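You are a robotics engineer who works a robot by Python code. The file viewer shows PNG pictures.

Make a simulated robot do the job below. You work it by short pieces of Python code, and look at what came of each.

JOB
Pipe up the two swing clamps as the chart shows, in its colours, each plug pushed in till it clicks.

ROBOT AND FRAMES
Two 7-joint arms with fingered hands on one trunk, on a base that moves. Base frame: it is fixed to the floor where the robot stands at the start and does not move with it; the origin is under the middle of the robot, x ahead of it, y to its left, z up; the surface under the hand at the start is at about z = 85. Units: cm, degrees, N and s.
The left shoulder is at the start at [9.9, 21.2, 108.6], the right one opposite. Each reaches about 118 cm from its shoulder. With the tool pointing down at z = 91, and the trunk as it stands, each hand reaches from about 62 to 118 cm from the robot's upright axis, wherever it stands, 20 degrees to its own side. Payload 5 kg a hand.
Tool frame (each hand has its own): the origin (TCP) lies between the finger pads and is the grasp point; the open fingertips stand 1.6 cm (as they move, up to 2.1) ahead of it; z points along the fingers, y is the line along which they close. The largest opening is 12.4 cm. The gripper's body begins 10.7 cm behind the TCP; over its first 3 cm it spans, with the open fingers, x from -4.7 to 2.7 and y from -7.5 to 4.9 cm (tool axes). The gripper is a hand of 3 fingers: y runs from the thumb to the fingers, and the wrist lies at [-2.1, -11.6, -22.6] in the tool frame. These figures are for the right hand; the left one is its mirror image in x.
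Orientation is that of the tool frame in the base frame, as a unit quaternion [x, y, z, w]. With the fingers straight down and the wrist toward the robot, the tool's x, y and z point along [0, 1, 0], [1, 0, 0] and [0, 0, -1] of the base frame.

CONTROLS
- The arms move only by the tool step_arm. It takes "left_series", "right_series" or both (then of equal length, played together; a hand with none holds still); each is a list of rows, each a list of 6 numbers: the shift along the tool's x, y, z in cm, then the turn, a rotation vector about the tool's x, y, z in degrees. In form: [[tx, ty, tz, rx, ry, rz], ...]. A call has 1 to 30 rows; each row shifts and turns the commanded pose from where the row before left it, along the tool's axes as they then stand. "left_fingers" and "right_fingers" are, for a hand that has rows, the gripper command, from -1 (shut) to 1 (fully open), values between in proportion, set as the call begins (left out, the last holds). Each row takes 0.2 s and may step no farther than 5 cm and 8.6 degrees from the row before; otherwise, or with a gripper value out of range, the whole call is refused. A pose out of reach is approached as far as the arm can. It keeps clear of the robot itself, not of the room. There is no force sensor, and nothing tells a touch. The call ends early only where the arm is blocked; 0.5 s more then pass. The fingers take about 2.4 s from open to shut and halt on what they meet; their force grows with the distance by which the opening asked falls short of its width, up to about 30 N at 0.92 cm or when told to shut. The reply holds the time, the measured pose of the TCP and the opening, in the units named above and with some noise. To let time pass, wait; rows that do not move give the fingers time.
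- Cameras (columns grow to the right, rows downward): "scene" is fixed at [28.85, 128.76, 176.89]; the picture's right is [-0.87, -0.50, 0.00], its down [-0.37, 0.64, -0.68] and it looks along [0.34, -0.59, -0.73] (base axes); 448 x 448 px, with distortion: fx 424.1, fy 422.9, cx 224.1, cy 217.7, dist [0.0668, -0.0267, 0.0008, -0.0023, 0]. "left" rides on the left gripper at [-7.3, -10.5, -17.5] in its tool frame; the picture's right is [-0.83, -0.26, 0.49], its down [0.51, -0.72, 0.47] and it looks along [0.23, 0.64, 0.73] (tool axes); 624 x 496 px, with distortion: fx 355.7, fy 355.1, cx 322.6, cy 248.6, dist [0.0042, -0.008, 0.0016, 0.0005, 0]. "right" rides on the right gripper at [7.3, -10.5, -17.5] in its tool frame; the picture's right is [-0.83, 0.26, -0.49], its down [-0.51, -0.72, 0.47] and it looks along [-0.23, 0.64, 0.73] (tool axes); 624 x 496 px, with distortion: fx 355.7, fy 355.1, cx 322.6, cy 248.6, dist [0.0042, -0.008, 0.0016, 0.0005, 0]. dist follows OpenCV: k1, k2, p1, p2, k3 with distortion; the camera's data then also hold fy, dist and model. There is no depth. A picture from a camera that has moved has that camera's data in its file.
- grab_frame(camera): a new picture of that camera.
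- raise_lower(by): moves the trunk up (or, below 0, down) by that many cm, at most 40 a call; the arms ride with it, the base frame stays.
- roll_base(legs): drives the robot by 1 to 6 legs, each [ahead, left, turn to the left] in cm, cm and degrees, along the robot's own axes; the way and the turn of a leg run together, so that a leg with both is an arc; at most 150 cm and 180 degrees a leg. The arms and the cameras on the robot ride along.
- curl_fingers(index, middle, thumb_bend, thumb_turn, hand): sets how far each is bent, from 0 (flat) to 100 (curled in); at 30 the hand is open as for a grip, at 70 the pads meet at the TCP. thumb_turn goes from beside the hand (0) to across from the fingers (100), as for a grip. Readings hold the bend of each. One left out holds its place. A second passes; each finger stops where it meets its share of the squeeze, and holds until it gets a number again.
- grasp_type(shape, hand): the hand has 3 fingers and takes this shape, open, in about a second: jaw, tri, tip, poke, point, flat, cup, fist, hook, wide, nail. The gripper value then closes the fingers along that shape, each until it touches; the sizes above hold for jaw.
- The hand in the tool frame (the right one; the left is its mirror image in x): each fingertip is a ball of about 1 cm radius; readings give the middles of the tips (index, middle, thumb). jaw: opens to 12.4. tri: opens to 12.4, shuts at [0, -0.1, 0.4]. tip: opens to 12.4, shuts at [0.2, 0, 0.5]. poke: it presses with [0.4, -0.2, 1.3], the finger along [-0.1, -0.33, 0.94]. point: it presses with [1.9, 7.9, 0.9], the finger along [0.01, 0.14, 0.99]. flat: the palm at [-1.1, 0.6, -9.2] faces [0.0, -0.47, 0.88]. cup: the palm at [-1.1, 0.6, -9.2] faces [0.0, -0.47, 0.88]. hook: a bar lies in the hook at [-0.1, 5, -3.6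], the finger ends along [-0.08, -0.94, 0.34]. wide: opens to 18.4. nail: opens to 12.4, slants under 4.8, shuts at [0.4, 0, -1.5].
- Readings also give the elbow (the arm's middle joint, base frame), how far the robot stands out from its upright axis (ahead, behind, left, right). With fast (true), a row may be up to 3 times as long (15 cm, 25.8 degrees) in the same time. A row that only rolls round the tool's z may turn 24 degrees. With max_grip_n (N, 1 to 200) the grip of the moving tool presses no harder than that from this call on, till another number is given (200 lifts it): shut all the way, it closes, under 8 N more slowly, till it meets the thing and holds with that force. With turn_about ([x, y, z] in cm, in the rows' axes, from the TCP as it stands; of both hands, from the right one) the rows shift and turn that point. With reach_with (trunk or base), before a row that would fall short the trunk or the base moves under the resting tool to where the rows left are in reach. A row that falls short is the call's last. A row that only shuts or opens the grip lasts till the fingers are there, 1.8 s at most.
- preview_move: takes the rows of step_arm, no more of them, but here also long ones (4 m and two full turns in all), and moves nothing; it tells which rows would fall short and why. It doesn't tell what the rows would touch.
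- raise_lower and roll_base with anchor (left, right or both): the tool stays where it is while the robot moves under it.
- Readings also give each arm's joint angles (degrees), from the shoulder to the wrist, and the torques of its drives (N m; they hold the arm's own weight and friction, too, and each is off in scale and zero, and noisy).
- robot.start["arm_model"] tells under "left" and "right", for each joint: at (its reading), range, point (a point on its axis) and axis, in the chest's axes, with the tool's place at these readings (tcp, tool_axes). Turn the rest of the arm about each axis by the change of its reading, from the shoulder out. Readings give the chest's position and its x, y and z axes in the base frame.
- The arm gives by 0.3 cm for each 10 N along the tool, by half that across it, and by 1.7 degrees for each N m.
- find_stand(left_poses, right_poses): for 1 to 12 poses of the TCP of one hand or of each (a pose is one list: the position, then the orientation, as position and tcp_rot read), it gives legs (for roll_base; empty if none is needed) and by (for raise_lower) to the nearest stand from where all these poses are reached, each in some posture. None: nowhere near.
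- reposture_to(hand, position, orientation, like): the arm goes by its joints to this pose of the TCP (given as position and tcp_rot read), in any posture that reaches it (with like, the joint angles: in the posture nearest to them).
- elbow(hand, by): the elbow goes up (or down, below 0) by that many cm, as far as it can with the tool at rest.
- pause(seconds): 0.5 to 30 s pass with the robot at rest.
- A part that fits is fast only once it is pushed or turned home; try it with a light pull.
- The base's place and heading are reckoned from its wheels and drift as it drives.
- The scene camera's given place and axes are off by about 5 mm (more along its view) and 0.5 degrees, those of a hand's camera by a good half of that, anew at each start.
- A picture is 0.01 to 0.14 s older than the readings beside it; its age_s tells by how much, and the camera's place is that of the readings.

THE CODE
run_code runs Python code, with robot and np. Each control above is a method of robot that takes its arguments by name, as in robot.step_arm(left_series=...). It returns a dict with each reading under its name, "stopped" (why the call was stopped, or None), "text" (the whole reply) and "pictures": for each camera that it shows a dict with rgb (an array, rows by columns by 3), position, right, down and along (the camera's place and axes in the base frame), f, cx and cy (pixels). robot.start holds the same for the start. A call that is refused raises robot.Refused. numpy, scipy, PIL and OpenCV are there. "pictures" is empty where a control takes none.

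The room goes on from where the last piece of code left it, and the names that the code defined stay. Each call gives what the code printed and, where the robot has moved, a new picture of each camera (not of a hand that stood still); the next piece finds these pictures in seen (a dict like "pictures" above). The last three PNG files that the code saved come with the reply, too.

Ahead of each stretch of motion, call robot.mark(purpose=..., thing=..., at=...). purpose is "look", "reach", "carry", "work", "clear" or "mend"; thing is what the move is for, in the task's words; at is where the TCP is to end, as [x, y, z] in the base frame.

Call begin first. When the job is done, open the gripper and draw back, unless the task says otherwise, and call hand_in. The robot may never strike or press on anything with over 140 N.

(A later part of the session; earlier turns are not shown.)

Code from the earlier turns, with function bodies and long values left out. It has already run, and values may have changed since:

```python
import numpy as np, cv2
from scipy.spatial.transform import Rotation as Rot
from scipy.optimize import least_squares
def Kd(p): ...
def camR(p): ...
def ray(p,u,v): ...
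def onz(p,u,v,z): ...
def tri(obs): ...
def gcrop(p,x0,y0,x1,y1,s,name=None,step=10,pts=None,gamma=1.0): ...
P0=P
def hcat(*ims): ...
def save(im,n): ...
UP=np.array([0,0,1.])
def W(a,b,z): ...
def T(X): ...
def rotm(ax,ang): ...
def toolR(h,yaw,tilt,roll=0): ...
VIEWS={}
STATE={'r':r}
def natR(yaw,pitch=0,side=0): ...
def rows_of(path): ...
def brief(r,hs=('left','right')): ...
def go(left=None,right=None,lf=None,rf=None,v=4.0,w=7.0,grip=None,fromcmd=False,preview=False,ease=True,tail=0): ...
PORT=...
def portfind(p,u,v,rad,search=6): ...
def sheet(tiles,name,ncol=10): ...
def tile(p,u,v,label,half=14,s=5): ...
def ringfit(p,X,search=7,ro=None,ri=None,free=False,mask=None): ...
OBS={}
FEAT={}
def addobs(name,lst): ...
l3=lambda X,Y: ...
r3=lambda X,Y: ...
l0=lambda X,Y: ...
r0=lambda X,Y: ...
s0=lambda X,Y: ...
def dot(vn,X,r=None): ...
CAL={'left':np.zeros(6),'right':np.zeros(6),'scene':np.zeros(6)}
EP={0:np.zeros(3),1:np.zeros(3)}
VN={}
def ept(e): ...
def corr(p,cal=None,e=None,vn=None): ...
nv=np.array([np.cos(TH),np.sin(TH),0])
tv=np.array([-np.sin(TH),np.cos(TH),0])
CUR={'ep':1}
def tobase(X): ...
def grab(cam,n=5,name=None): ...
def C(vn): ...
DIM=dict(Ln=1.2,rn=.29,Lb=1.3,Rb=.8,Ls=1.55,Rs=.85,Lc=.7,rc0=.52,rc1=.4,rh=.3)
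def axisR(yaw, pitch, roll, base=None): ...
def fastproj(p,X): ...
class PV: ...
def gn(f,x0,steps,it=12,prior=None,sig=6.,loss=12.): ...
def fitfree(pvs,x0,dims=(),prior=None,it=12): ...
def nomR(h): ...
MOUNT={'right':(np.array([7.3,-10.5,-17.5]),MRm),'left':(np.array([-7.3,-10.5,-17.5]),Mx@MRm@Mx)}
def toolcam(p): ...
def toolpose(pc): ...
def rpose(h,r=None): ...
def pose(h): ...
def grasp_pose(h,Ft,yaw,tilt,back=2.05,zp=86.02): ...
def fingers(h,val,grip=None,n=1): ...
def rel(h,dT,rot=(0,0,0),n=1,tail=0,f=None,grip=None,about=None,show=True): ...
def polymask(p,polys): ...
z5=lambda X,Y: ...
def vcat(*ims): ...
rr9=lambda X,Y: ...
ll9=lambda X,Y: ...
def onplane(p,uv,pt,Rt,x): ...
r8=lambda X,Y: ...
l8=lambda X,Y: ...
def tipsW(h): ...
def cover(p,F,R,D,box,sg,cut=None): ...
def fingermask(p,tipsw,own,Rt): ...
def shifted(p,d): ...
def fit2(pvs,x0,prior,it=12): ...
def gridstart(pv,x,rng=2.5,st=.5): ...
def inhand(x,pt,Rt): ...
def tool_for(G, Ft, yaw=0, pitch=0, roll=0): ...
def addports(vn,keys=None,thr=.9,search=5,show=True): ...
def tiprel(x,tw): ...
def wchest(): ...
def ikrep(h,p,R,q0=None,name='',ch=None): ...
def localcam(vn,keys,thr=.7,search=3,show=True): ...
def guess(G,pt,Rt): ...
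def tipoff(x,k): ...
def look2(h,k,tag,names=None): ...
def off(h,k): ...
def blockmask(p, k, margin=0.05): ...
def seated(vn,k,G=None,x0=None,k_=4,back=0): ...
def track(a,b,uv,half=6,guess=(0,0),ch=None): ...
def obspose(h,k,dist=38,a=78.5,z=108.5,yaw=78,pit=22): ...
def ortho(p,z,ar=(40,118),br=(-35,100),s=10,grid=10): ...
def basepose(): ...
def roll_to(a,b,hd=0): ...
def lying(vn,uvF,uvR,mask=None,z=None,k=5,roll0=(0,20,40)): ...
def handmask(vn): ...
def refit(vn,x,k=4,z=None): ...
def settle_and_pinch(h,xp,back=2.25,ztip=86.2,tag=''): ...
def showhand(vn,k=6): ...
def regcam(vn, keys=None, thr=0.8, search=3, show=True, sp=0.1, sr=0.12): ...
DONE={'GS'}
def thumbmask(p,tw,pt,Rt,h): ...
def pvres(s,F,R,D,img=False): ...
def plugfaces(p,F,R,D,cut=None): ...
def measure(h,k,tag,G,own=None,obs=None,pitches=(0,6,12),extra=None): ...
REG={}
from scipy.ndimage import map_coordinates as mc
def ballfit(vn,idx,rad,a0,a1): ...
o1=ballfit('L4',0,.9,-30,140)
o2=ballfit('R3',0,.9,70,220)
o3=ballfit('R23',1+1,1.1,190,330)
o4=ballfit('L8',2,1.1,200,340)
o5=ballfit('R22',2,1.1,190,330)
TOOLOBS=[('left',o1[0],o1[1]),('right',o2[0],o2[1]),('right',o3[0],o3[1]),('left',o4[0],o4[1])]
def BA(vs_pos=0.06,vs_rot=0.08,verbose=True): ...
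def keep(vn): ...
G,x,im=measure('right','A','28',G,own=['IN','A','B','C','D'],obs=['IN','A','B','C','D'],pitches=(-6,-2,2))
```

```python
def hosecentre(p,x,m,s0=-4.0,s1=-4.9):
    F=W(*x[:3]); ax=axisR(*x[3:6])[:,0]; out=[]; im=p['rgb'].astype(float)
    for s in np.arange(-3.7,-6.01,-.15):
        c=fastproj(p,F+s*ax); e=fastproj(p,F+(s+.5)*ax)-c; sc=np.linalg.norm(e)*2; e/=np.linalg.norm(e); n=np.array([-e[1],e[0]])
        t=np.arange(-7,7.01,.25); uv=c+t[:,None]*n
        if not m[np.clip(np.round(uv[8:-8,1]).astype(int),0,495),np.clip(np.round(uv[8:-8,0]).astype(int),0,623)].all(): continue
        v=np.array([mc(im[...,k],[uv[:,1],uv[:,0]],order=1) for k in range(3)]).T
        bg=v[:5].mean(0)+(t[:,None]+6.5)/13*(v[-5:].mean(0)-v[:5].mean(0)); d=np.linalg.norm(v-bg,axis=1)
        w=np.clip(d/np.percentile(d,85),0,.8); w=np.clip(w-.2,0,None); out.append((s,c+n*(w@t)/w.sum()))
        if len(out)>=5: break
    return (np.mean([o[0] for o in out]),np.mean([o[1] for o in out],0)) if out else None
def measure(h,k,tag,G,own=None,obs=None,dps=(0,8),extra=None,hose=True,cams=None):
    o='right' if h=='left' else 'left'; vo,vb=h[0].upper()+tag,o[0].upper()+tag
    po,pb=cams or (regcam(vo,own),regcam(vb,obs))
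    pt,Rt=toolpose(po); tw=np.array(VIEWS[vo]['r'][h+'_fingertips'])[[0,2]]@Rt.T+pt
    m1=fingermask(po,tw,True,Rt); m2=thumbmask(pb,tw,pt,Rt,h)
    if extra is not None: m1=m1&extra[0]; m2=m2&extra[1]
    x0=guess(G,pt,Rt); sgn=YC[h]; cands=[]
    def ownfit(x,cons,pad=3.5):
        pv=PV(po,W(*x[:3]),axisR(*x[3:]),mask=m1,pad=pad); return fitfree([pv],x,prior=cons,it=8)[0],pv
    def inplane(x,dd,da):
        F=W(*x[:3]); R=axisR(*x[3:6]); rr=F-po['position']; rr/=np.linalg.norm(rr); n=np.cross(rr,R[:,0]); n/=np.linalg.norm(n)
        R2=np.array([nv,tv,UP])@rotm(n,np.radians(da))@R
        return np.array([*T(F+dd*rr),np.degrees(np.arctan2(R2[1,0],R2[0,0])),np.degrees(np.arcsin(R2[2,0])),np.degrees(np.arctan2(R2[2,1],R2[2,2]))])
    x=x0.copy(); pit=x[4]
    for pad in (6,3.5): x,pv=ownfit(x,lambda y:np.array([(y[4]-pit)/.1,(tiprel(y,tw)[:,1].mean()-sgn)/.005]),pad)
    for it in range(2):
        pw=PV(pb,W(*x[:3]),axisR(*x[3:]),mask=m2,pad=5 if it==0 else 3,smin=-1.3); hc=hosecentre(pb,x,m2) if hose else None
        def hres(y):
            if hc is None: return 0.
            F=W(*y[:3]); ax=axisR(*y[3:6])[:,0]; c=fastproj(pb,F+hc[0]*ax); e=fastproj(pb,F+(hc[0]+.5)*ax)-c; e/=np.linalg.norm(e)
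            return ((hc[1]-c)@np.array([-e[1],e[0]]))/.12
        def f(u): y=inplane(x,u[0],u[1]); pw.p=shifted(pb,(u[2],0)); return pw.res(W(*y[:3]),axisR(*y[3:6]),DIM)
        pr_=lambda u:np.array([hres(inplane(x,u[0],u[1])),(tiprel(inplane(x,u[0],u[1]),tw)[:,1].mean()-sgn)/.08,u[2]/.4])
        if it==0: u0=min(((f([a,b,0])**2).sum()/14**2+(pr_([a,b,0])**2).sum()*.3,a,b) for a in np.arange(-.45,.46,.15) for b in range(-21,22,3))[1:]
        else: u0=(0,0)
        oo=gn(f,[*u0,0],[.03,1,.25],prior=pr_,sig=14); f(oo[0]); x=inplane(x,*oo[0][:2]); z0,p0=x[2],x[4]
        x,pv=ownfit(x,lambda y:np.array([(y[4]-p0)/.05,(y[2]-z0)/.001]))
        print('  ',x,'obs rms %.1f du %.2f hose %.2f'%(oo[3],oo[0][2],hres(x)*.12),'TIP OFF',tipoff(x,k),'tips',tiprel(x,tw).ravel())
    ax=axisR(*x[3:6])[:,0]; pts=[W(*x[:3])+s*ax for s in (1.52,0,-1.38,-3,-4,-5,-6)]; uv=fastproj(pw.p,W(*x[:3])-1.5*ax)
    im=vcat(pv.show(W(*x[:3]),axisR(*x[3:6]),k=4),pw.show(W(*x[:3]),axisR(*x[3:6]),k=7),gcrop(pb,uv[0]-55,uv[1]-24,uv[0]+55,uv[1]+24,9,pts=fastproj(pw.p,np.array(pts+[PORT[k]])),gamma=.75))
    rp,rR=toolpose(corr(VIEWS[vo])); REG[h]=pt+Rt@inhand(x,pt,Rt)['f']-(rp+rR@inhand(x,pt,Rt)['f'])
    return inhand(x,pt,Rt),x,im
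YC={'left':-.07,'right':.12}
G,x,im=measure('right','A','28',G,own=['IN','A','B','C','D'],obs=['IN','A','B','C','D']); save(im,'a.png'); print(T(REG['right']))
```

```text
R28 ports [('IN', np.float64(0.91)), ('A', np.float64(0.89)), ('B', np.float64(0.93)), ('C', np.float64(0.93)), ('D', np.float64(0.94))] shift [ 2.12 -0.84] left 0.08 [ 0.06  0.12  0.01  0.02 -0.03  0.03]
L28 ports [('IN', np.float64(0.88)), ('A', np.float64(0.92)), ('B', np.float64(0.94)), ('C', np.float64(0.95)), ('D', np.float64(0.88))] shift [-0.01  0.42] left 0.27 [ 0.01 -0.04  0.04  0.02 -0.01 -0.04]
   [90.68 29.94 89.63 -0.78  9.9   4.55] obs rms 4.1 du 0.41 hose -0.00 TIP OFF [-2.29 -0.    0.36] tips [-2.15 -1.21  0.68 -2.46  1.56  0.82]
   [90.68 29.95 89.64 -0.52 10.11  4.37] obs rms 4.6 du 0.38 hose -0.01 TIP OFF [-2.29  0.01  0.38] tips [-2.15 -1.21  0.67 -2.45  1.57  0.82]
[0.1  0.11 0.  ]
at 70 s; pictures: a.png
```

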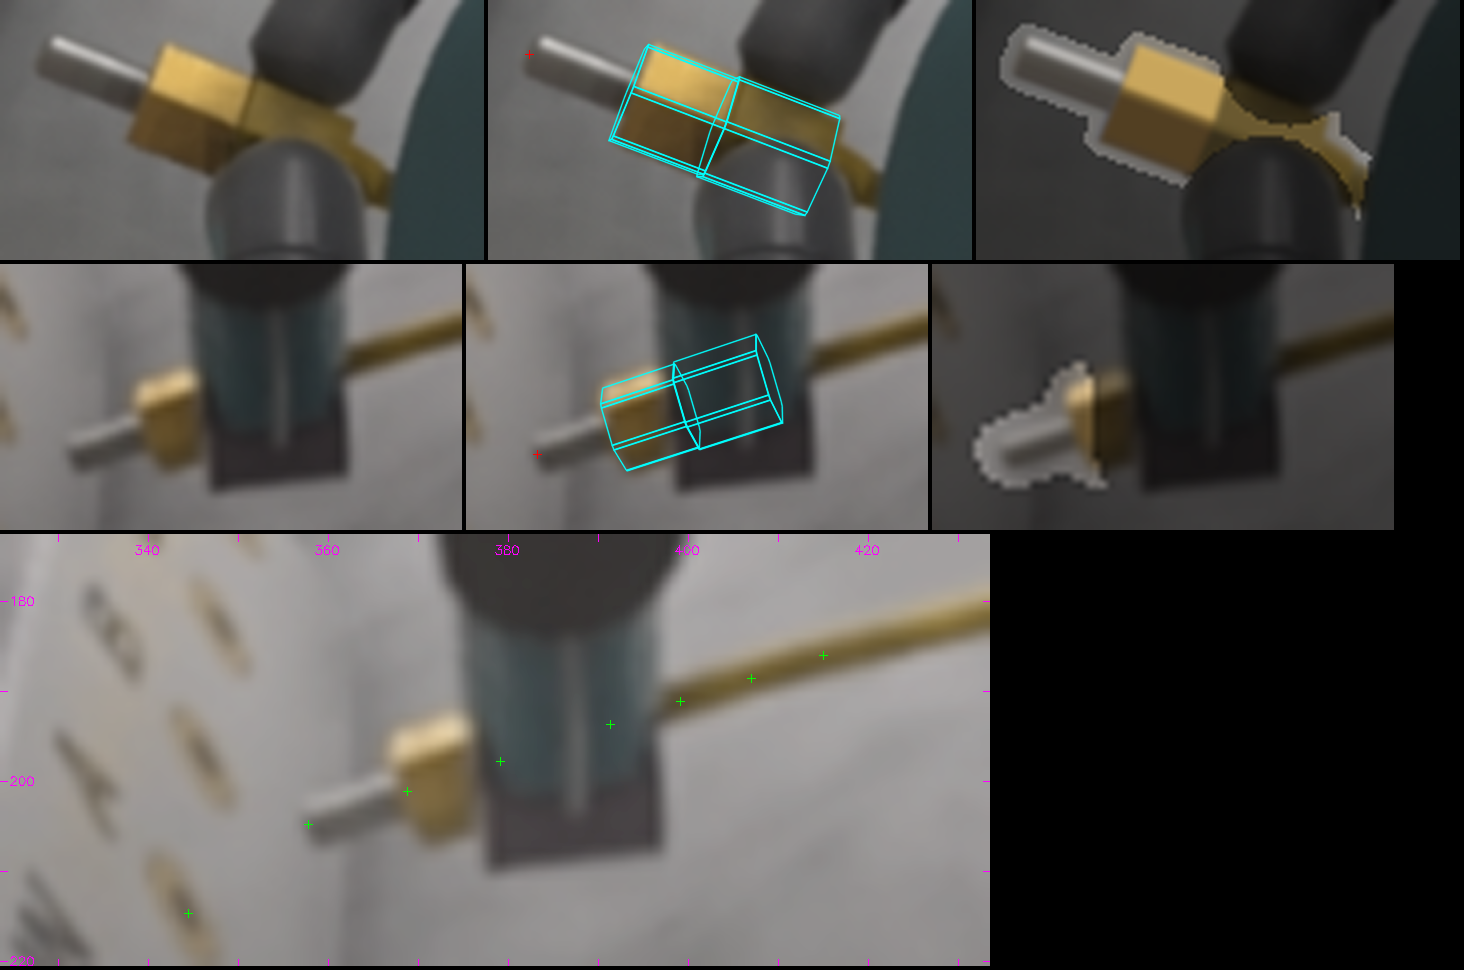

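```python
BOX=[(94.5,101.3,13.1,37.2,85,93.95),(95.6,100.2,24.9,30.4,93,96.3),(95.6,100.2,15.2,20.7,93,96.3),(94.5,101.3,-7.7,2.0,85,93.95),(96.9,98.9,-10.6,-1.9,96.2,97.9),(94.5,101.3,48.3,57.95,85,93.95),(96.9,98.9,45.4,54.1,96.2,97.9),(94.5,101.3,67.3,75,85,93.95),(40,114,-30,90,80,85.25),(109.3,110,3,70,85,140)]
def pixrays(p):
    H,Wd=p['rgb'].shape[:2]; V,U=np.mgrid[:H,:Wd]; x=(U-p['cx'])/p['f']; y=(V-p['cy'])/p['fy']; k1,k2,p1,p2,k3=p['dist']; xu,yu=x.copy(),y.copy()
    for i in range(3):
        r2=xu*xu+yu*yu; f=1+k1*r2+k2*r2*r2; xu,yu=(x-2*p1*xu*yu-p2*(r2+2*xu*xu))/f,(y-p1*(r2+2*yu*yu)-2*p2*xu*yu)/f
    return np.stack([xu,yu,np.ones_like(xu)],-1)@camR(p).T
def cast(p):
    d=pixrays(p); dt=T(d); o=T(p['position']); best=np.full(d.shape[:2],1e3)
    for bx in BOX:
        lo=(np.array(bx[0::2])-o)/dt; hi=(np.array(bx[1::2])-o)/dt; t0=np.minimum(lo,hi).max(-1); t1=np.maximum(lo,hi).min(-1)
        hit=(t0<t1)&(t0>0); best=np.where(hit&(t0<best),t0,best)
    return p['position']+d*best[...,None],best
def ownhand(h):
    m=np.zeros((496,624),np.uint8); poly=np.array([[0,185],[200,132],[255,145],[335,280],[385,280],[385,325],[362,350],[362,420],[280,450],[120,496],[0,496]])
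    if h=='right': poly[:,0]=645-poly[:,0]
    cv2.fillPoly(m,[poly.astype(np.int32)],1); return m>0
def relreg(pold,vn,off0,show=True):
    # pose of a new own-camera picture from the block features it shares with a registered one
    p=VIEWS[vn]; h=p['cam']; q=corr(p,vn=np.r_[off0,0,0,0]); X,dep=cast(q); uv=fastproj(pold,X).astype(np.float32)
    syn=cv2.remap(pold['rgb'],uv[...,0],uv[...,1],cv2.INTER_CUBIC); hm=ownhand(h)
    bad=hm|(cv2.remap(hm.astype(np.uint8),uv[...,0],uv[...,1],cv2.INTER_NEAREST,borderValue=1)>0)|(dep>34)|(T(X)[...,0]<93.5)|(T(X)[...,0]>104)
    ok=cv2.erode((~bad).astype(np.uint8),np.ones((15,15),np.uint8))
    g=lambda im:cv2.cvtColor(im,cv2.COLOR_RGB2GRAY); a,b=g(syn),g(p['rgb']); b=np.clip(b*(a[ok>0].mean()/b[ok>0].mean()),0,255).astype(np.uint8)
    f0=cv2.goodFeaturesToTrack(a,60,.01,8,mask=ok,blockSize=7); f1,stt,er=cv2.calcOpticalFlowPyrLK(a,b,f0,None,winSize=(15,15),maxLevel=1)
    f0=f0[stt[:,0]>0,0]; f1=f1[stt[:,0]>0,0]; Xs=X[f0[:,1].astype(int),f0[:,0].astype(int)]
    e=fastproj(q,Xs+.2*nv)-f0; e/=np.linalg.norm(e,axis=1)[:,None]; n=np.c_[-e[:,1],e[:,0]]
    def res(v):
        d=fastproj(corr(p,vn=v+np.r_[off0,0,0,0]),Xs)-f1; return np.r_[(d*n).sum(1)/.5,(d*e).sum(1)/2.,v[:3]/.1*2,v[3:]/.08*2]
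    s=least_squares(res,np.zeros(6),loss='cauchy'); d=f1-f0; lat=(d*n).sum(1)
    if show: print(vn,len(f0),'features, sideways px',np.percentile(lat,[25,50,75]),'pose change',T(s.x[:3]),s.x[3:])
    im=p['rgb'].copy()
    for u,w_ in zip(f0,f1): cv2.line(im,tuple(int(t) for t in u),tuple(int(t) for t in u+(w_-u)*8),(255,0,255),1); cv2.circle(im,tuple(int(t) for t in u),2,(0,255,0),-1)
    return corr(p,vn=s.x+np.r_[off0,0,0,0]),im
def offs(h,k): return tipoff(guess(G,*pose(h)),k)+T(REG[h])
def tomouth(h,k,gap=.3,v=.7,w=2.5):
    X=T(PORT[k]-REG[h]); robot.mark(purpose='work',thing=THING[k],at=tobase(tool_for(G,X)[0]))
    r=go(**{h:[tool_for(G,(X[0]-DIM['Ln']-gap,X[1],X[2]))]},v=v,w=w,tail=3); print('predicted tip off',offs(h,k),r[h+'_joint angles'],r[h+'_joint torques']); return r
THING={'A':'push the yellow plug into port A','B':'push the black plug into port B','C':'push the yellow plug into port C','D':'push the black plug into port D','IN':'push the blue plug into port IN','F':'push the blue plug into OUT of the filter','RS':'push the yellow plug into SHUT of the red clamp','RF':'push the black plug into FREE of the red clamp','GF':'push the black plug into FREE of the green clamp'}
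pold=regcam('R28',['IN','A','B','C','D'],show=False)
r=tomouth('right','A')
i0=look2('right','A','29')
po,i1=relreg(pold,'R29',pold['position']-corr(VIEWS['R28'])['position']); pb=regcam('L29',['IN','B','C','D'])
G1,x,im=measure('right','A','29',G,cams=(po,pb),extra=(blockmask(po,'A'),np.ones((496,624),bool))); save(im,'a.png'); save(i1,'b.png')
```

```text
right 10 rows; off [ 0.11 -0.04  0.04] [ 0.08 -0.22 -0.51]
predicted tip off [-0.19 -0.07  0.06] [65.4, 28.4, -54.5, 71.8, 16.3, -102.1, 122.7] [40.22, 2.87, 19.38, 6.57, -1.44, 0.51, 0.41]
R29 60 features, sideways px [-6.62 -0.08  1.  ] pose change [0.01 0.01 0.01] [ 0.02 -0.01 -0.02]
L29 ports [('IN', np.float64(0.85))] shift [-0.15 -0.41] left 0.05 [-0.    0.01 -0.02  0.02  0.01  0.01]
   [92.7  29.7  89.3  -2.25 -1.15  3.84] obs rms 5.9 du -0.64 hose 0.03 TIP OFF [-0.25 -0.28 -0.26] tips [-2.08 -1.1   0.91 -2.47  1.67  1.04]
   [92.69 29.7  89.29 -2.27 -1.28  3.74] obs rms 5.1 du -0.45 hose 0.04 TIP OFF [-0.25 -0.29 -0.27] tips [-2.08 -1.09  0.92 -2.47  1.67  1.05]
at 72 s; pictures: scene, right, a.png, b.png
```

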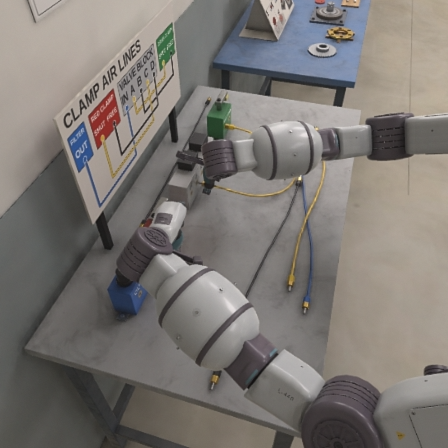

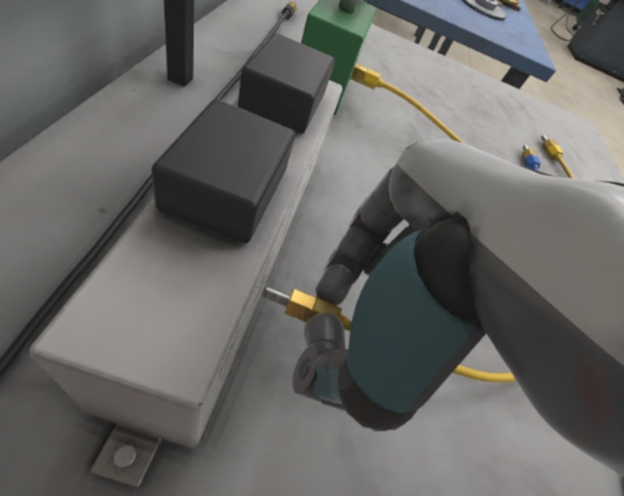

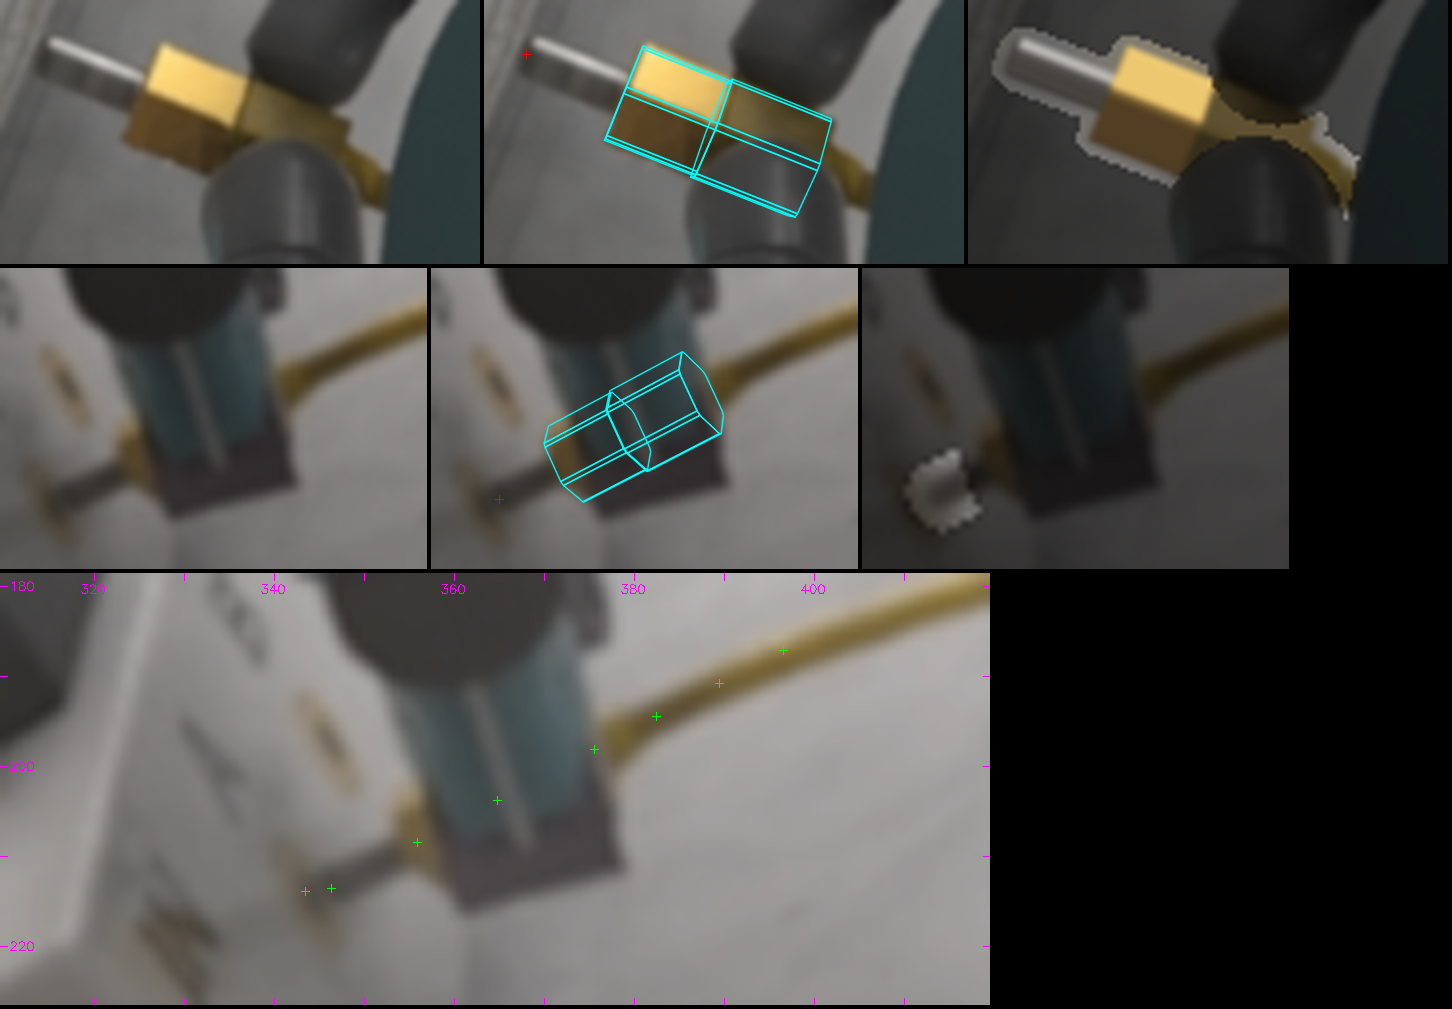

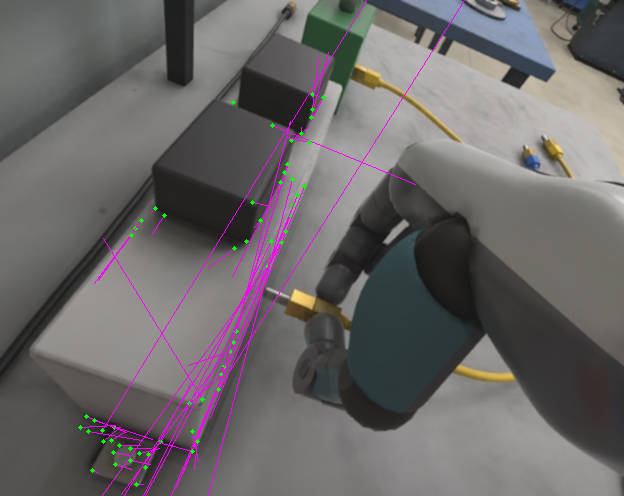

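```python
pb28=regcam('L28',['IN','A','B','C','D'],show=False); pb29=regcam('L29',['IN','B'],thr=.6)
pt28,Rt28=toolpose(pold); pt29,Rt29=toolpose(corr(VIEWS['R29'],vn=np.r_[pold['position']-corr(VIEWS['R28'])['position'],0,0,0]))
def onY(p,uv,pt,Rt,y):
    o,d=ray(p,*uv); o=Rt.T@(o-pt); d=Rt.T@d; return o+d*(y-o[1])/d[1]
cs=[onY(pb28,uv,pt28,Rt28,-5.0) for uv in [(377.7,209.7),(397,207.6),(387.5,203.3)]]; print(cs)
pr29=fastproj(pb29,np.array(cs)@Rt29.T+pt29); print(pr29)
xg=guess(G,pt29,Rt29); ax=axisR(*xg[3:6])[:,0]; pts=np.array([W(*xg[:3])+s*ax for s in (1.52,0,-3.6,-4,-5)]); print(xg)
x28=guess(G,pt28,Rt28); ax=axisR(*x28[3:6])[:,0]; pts28=np.array([W(*x28[:3])+s*ax for s in (1.52,0,-3.6,-4,-5)])
save(vcat(gcrop(pb28,335,180,415,225,14,pts=np.vstack([fastproj(pb28,np.array(cs)@Rt28.T+pt28),fastproj(pb28,pts28),fastproj(pb28,np.array([PORT[k] for k in ['A','B']]))]),gamma=.8),gcrop(pb29,335,180,415,225,14,pts=np.vstack([pr29,fastproj(pb29,pts),fastproj(pb29,np.array([PORT[k] for k in ['A','B']]))]),gamma=.8)),'a.png')
save(hcat(gcrop(pold,60,340,240,490,4),gcrop(VIEWS['R29'],60,340,240,490,4)),'b.png')
```

```text
L29 ports [('IN', np.float64(0.85)), ('B', np.float64(0.79))] shift [-0.21  0.01] left 0.56 [-0.01  0.02 -0.01  0.    0.01 -0.01]
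[array([ 1.08, -5.  , -1.69]), array([-1.1 , -5.  , -1.71]), array([-0.1 , -5.  , -2.39])]
[[359.81 215.68]
 [377.8  210.98]
 [367.7  208.22]]
[92.74 29.86 89.58 -0.51  0.23  4.43]
at 72 s; pictures: a.png, b.png
```

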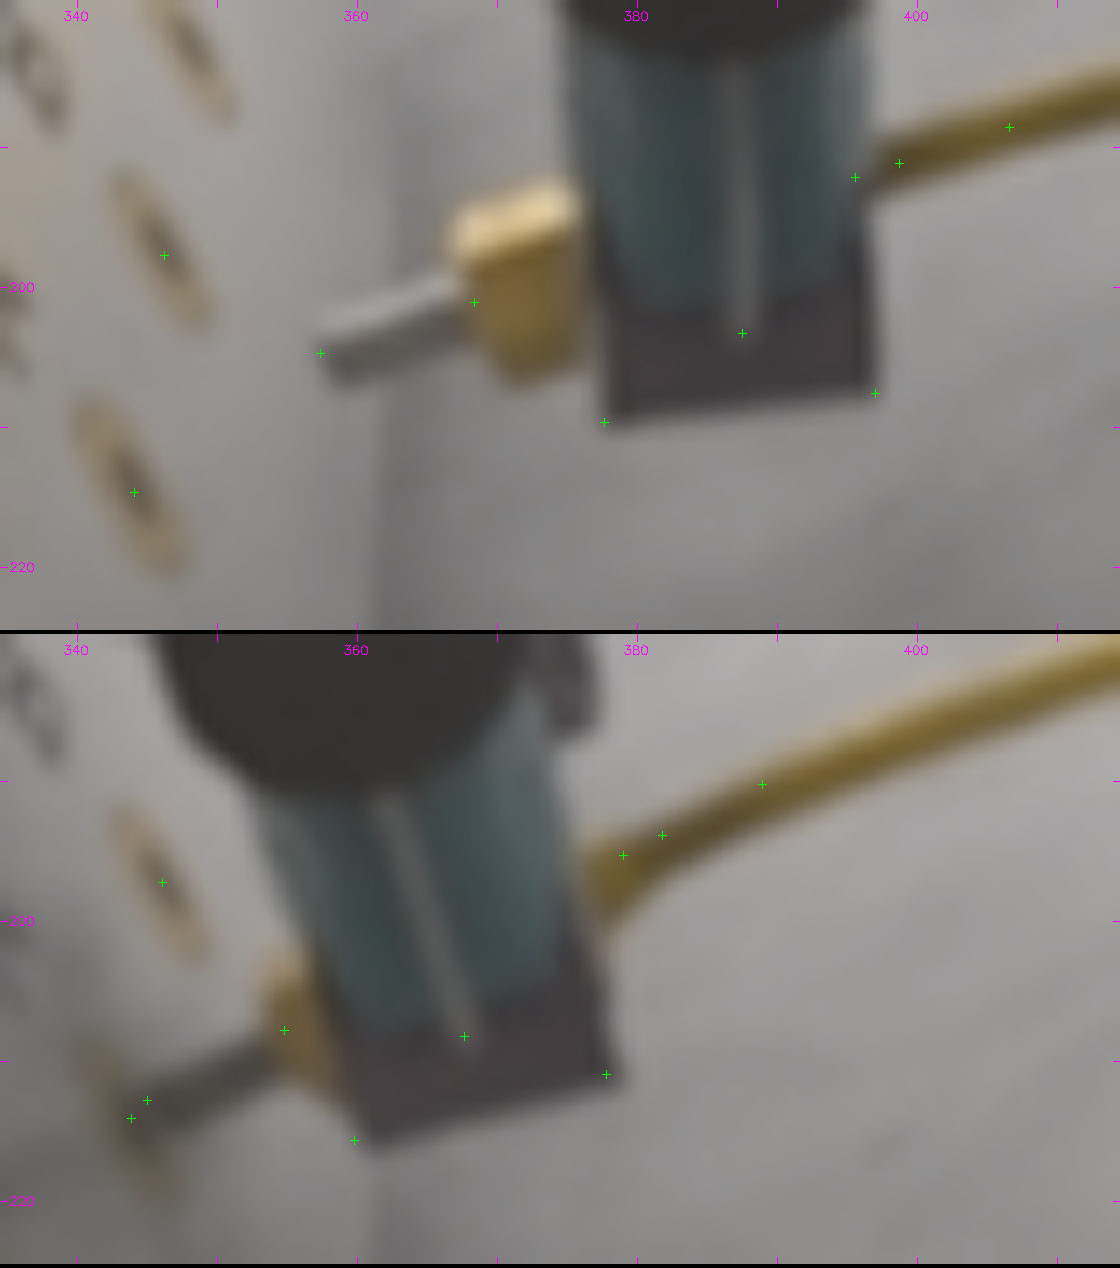

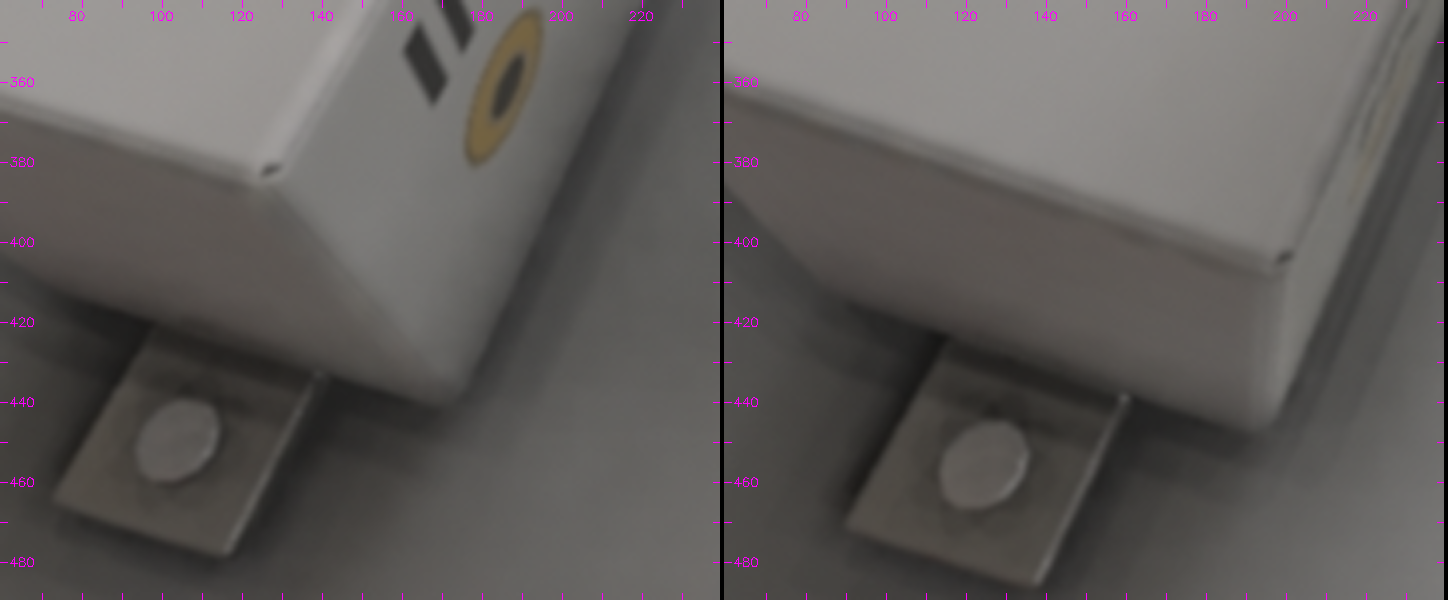

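```python
pn=corr(VIEWS['R29'],vn=np.r_[pold['position']-corr(VIEWS['R28'])['position'],0,0,0])
for a,b in [((104,449.4),(124.4,455.5)),((127,381.5),(199.7,403.7)),((117,478),(138,485.3))]:
    X,e=tri([(pold,*a),(pn,*b)]); print(T(X),e[0],e[1])
save(hcat(gcrop(pold,190,30,350,250,4),gcrop(VIEWS['R29'],200,25,360,245,4)),'b.png')
```

```text
[97.55 38.81 85.63] [ 0.1 -0.2] [-0.1  0.2]
[94.61 37.3  93.87] [ 0.  -0.1] [-0.   0.1]
[96.38 39.74 85.23] [ 0.2 -0.3] [-0.2  0.3]
at 72 s; pictures: b.png
```

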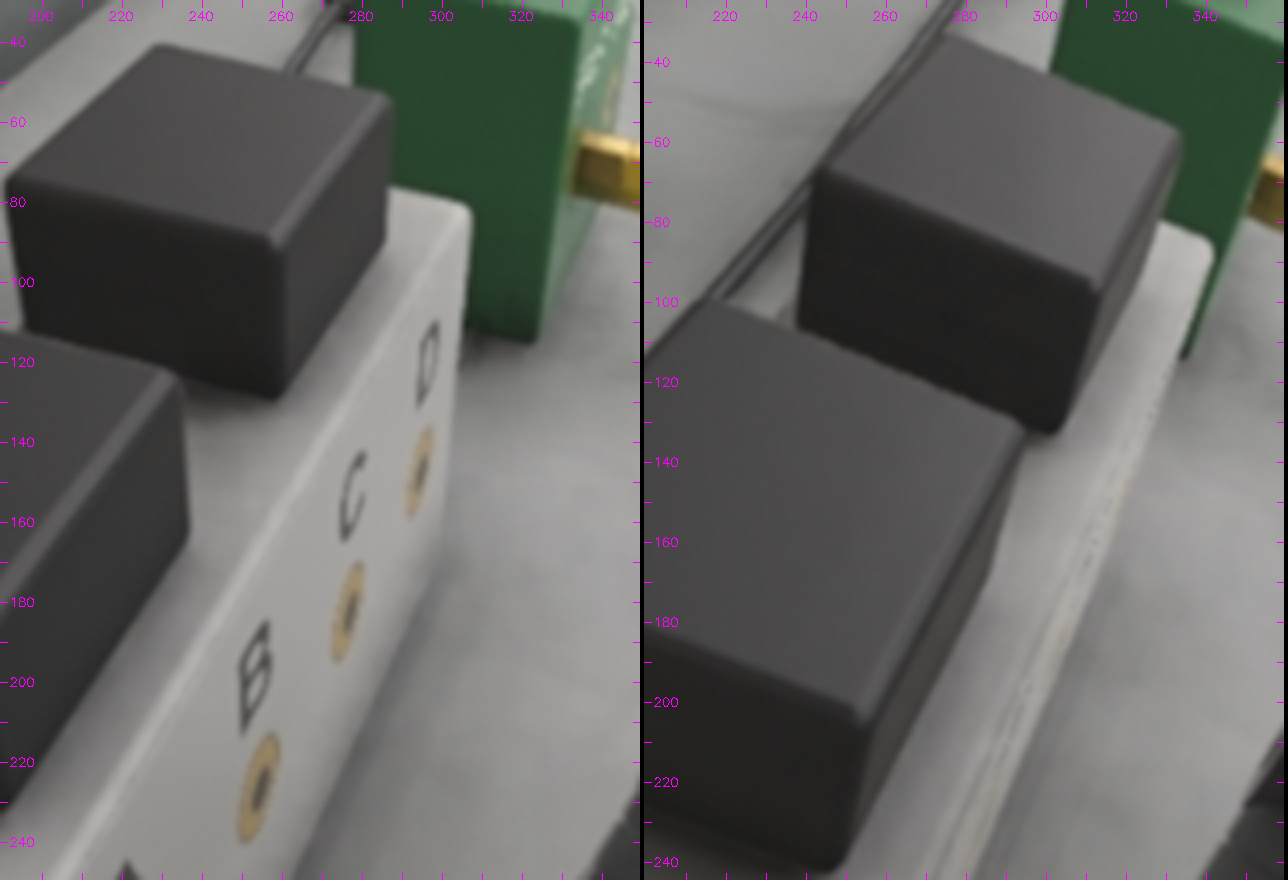

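```python
for a,b in [((257.5,90),(311.8,95.8)),((306.5,81.5),(341.2,86.3)),((258.5,129.2),(302,132.8))]:
    X,e=tri([(pold,*a),(pn,*b)]); print(T(X),e[0],e[1])
def push(h,k,d,db=0,dz=0,n=3,grip=None,tag=None,f=None):
    r=rel(h,(d,db,dz),n=n,tail=2,f=-1 if grip else f,grip=grip); print('  by hand pose',offs(h,k),'torques',r[h+'_joint torques'])
    if tag:
        im=look2(h,k,tag); vn=h[0].upper()+tag
        x,im2=seated(vn,k,back=max(0,DIM['Ln']-offs(h,k)[0]+.05) if offs(h,k)[0]<1.2 else .15,off=REG[h]); return vcat(im,im2)
def seated(vn,k,x0=None,k_=4,back=0,off=np.zeros(3)):
    p=corr(VIEWS[vn],vn=np.r_[off,0,0,0]); h=p['cam']; pt,Rt=toolpose(p); tw=np.array(VIEWS[vn]['r'][h+'_fingertips'])[[0,2]]@Rt.T+pt; X=T(PORT[k])
    m=fingermask(p,tw,True,Rt)&blockmask(p,k); x=np.array([X[0]-back,X[1],X[2],0,0,guess(G,pt,Rt)[5]])
    pv=PV(p,W(*x[:3]),axisR(*x[3:]),mask=m,pad=6)
    x[0]+=min(((pv.res(W(x[0]+i,*x[1:3]),axisR(*x[3:]),DIM)**2).mean(),i) for i in np.arange(-.5,.31,.1))[1]
    pv=PV(p,W(*x[:3]),axisR(*x[3:]),mask=m,pad=3.5)
    o=fitfree([pv],x,prior=lambda x:np.array([(x[2]-X[2])/.01,x[4]/.2]),it=8); x=o[0]
    print('  ',vn,'F - port',x[:3]-X,'angles',x[3:6],'rms %.1f'%o[3],'tips',tiprel(x,tw).ravel()); return x,pv.show(W(*x[:3]),axisR(*x[3:6]),k=k_)
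save(push('right','A',.8,.06,.01,tag='30'),'a.png')
```

```text
[95.72 20.76 96.67] [ 0.  -0.1] [-0.   0.1]
[94.6  12.67 93.87] [-0.1  0.2] [ 0.1 -0.2]
[95.64 20.88 94.14] [ 0.1 -0.5] [-0.2  0.4]
t 73.8 None moved [0.62 0.04 0.01] turn [-0.1   0.02  0.16] now [90.88 29.7  88.73] w 0.49 tips [0.6, 1.08, -1.42] [0.28, -1.69, -1.64]
  by hand pose [ 0.43 -0.01  0.07] torques [42.75, 2.2, 19.95, 5.31, -2.02, 1.17, 0.61]
   R30 F - port [-1.18  0.   -0.02] angles [0.07 0.68 7.25] rms 6.5 tips [-2.07 -1.2   0.78 -2.34  1.58  0.92]
at 74 s; pictures: scene, right, a.png
```

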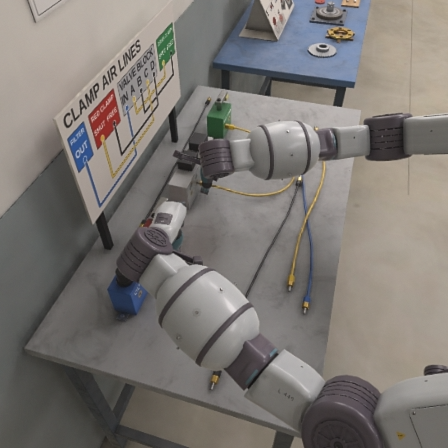

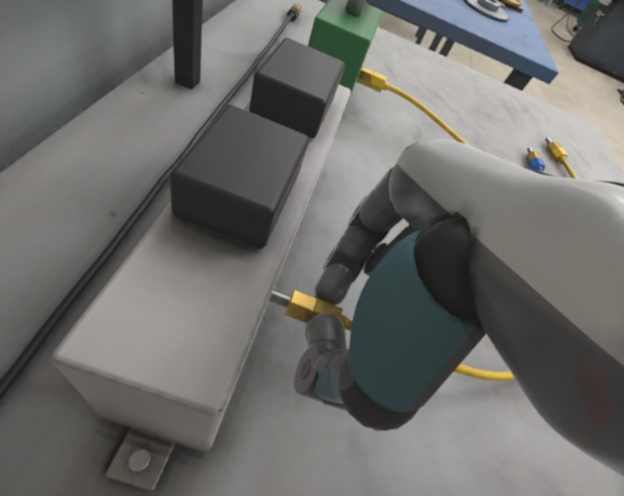

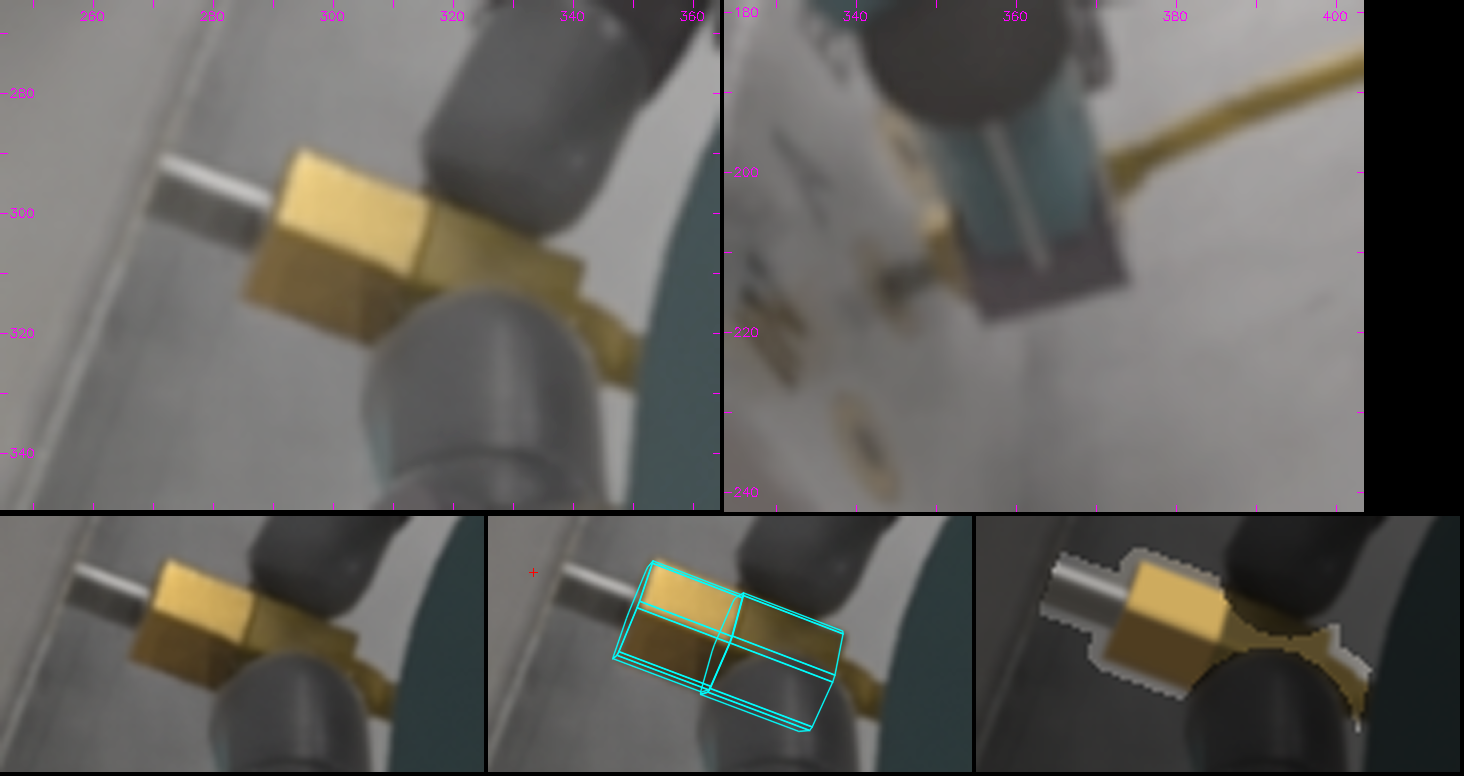

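```python
save(push('right','A',1.95,0,-.02,n=8,grip=200,tag='31'),'a.png')
```

```text
t 76.0 None moved [1.67 0.03 0.05] turn [ 0.05 -0.06 -0.13] now [92.56 29.73 88.78] w 0.37 tips [0.54, 1.19, -1.25] [-0.08, -1.65, -1.59]
  by hand pose [2.1  0.01 0.12] torques [49.67, 0.3, 22.56, 8.01, -3.7, 4.53, 1.1]
   R31 F - port [ 0.15 -0.03  0.03] angles [-0.38 -0.73  2.72] rms 5.3 tips [-1.75 -1.26  0.55 -2.37  1.6   0.73]
at 76 s; pictures: scene, right, a.png
```

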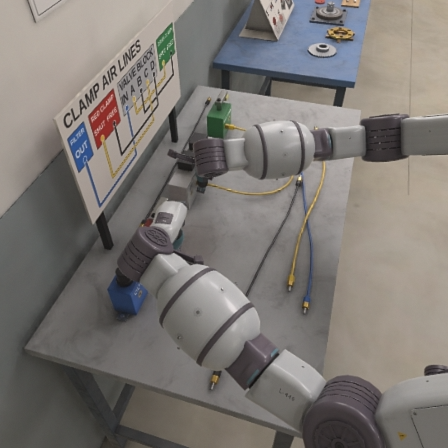

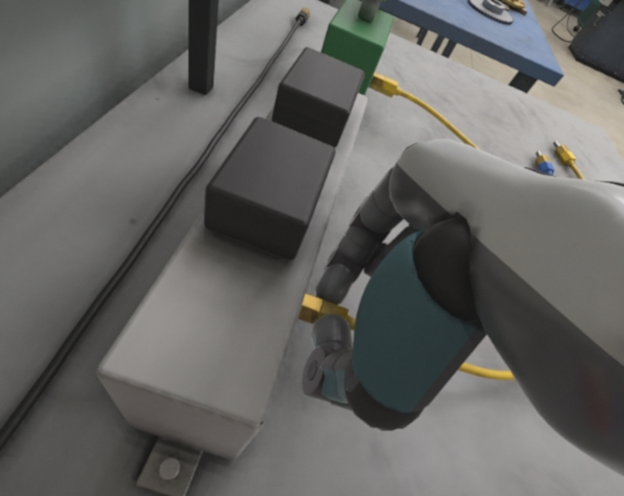

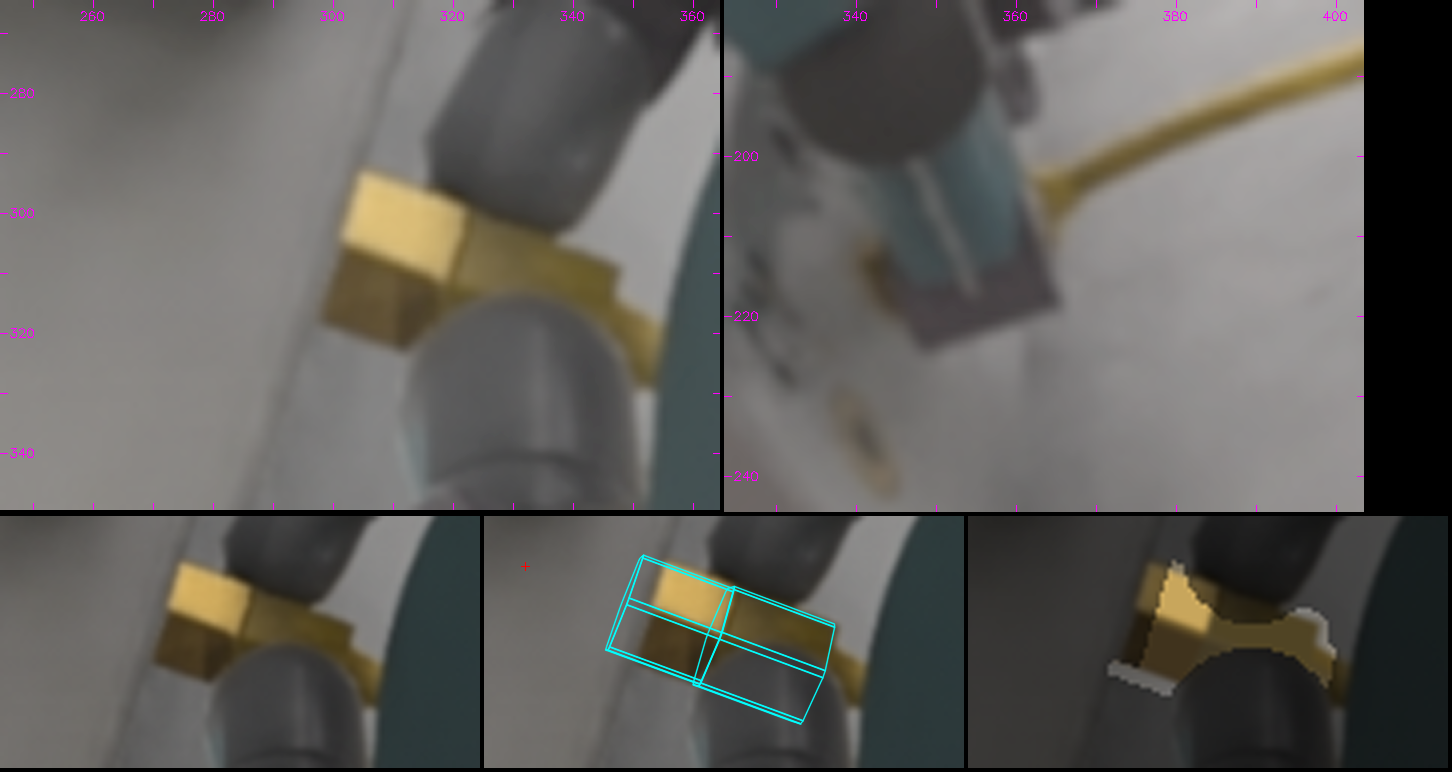

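```python
def pull(h,k,tag,d=.95):
    robot.mark(purpose='work',thing='light pull: '+THING[k].replace('push ','').replace('into','in'),at=tobase(pose(h)[0]-d*nv))
    r=rel(h,(-d,0,0),n=4,tail=2); print('  by hand pose',offs(h,k),'torques',r[h+'_joint torques'])
    im=look2(h,k,tag); x,im2=seated(h[0].upper()+tag,k,back=.05,off=REG[h]); return vcat(im,im2)
save(pull('right','A','32'),'a.png')
```

```text
t 77.2 None moved [-0.27  0.1  -0.07] turn [-0.01 -0.    0.21] now [92.29 29.83 88.71] w 0.33 tips [0.54, 1.11, -1.24] [0.09, -1.64, -1.6]
  by hand pose [1.83 0.12 0.06] torques [37.9, 2.21, 18.67, 4.28, -0.85, -0.7, 0.24]
   R32 F - port [-0.02  0.07  0.02] angles [-1.5  -0.79  6.53] rms 5.7 tips [-1.82 -1.21  0.48 -2.34  1.54  0.72]
at 77 s; pictures: scene, a.png
```

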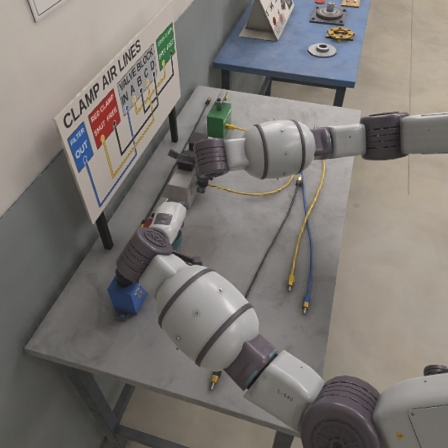

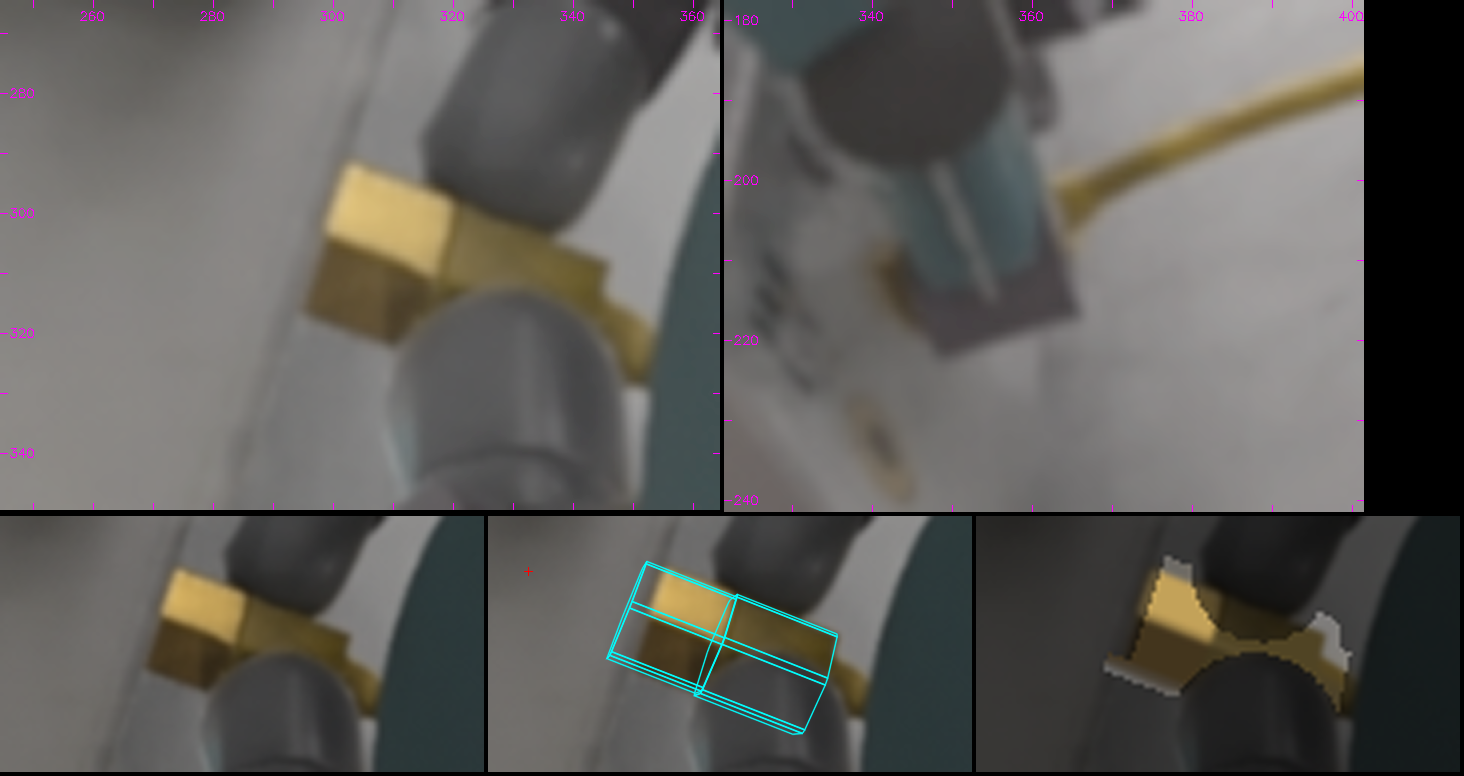

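```python
DONE.add('A')
S_=corr(VIEWS['S22']); F_=T(onz(S_,213.6,383.2,86)); B_=T(onz(S_,217.2,370.5,86)); yaw=np.degrees(np.arctan2(*(F_-B_)[1::-1])); print(F_,B_,yaw)
def letgo(h,k,val=-.52):
    robot.mark(purpose='clear',thing=THING[k].replace('push ','').replace('into','in'),at=tobase(pose(h)[0]+W(-.5,0,3.5)))
    r=robot.step_arm(**{h+'_series':[[0]*6],h+'_fingers':val}); STATE['r']=r; print('open',r[h+'_gripper_width']); p,R=pose(h)
    return (p+W(-.3,0,3.2),R)
w0=letgo('right','A')
pg,Rg=grasp_pose('right',F_[:2],yaw,30,back=2.25,zp=86.28)
robot.mark(purpose='reach',thing='left plug of the front black hose',at=tobase(pg))
r=go(right=[w0,(W(84,36,98),toolR('right',18,20)),(W(75,58,98),toolR('right',62,28)),(pg+W(-.5,-4,5.5),Rg)],left=[(W(86,68,101),natR(-72,20)),(W(83,92,106),natR(-62,18)),(W(84,103,107),natR(-58,18))],v=4,w=7,tail=1); brief(r)
grab('right',6,'R33'); grab('left',6,'L33'); grab('scene',8,'S33')
save(ortho(corr(VIEWS['S33']),85.7),'a.png')
```

```text
[71.41 85.07 86.  ] [71.5  82.26 86.  ] 91.72112309254184
open 3.14
left 20 rows; off [ 0.12 -0.03  0.02] [ 0.1  -0.01 -0.19]
right 20 rows; off [ 0.03 -0.13 -0.01] [-0.    0.25  0.06]
t 83.3 stopped None base [-8.48, 62.33, 12.8]
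  left T [ 84.06 102.58 107.12] w 3.11 tips [[-0.39, 2.54, -1.47], [1.32, -0.4, -5.66], [-0.22, -2.6, -1.6]] q [55.2, 49.4, -20.5, 76.7, 97.4, -74.1, -54.0] elb [ 34. 119. 113.]
  right T [71.06 78.94 90.27] w 3.04 tips [[0.34, 2.47, -1.42], [-1.26, -0.4, -5.75], [0.35, -2.55, -1.62]] q [61.1, 23.6, -72.0, 103.7, 23.8, -59.9, 85.5] elb [ 43.  25. 106.]
at 83 s; pictures: scene, right, left, a.png
```

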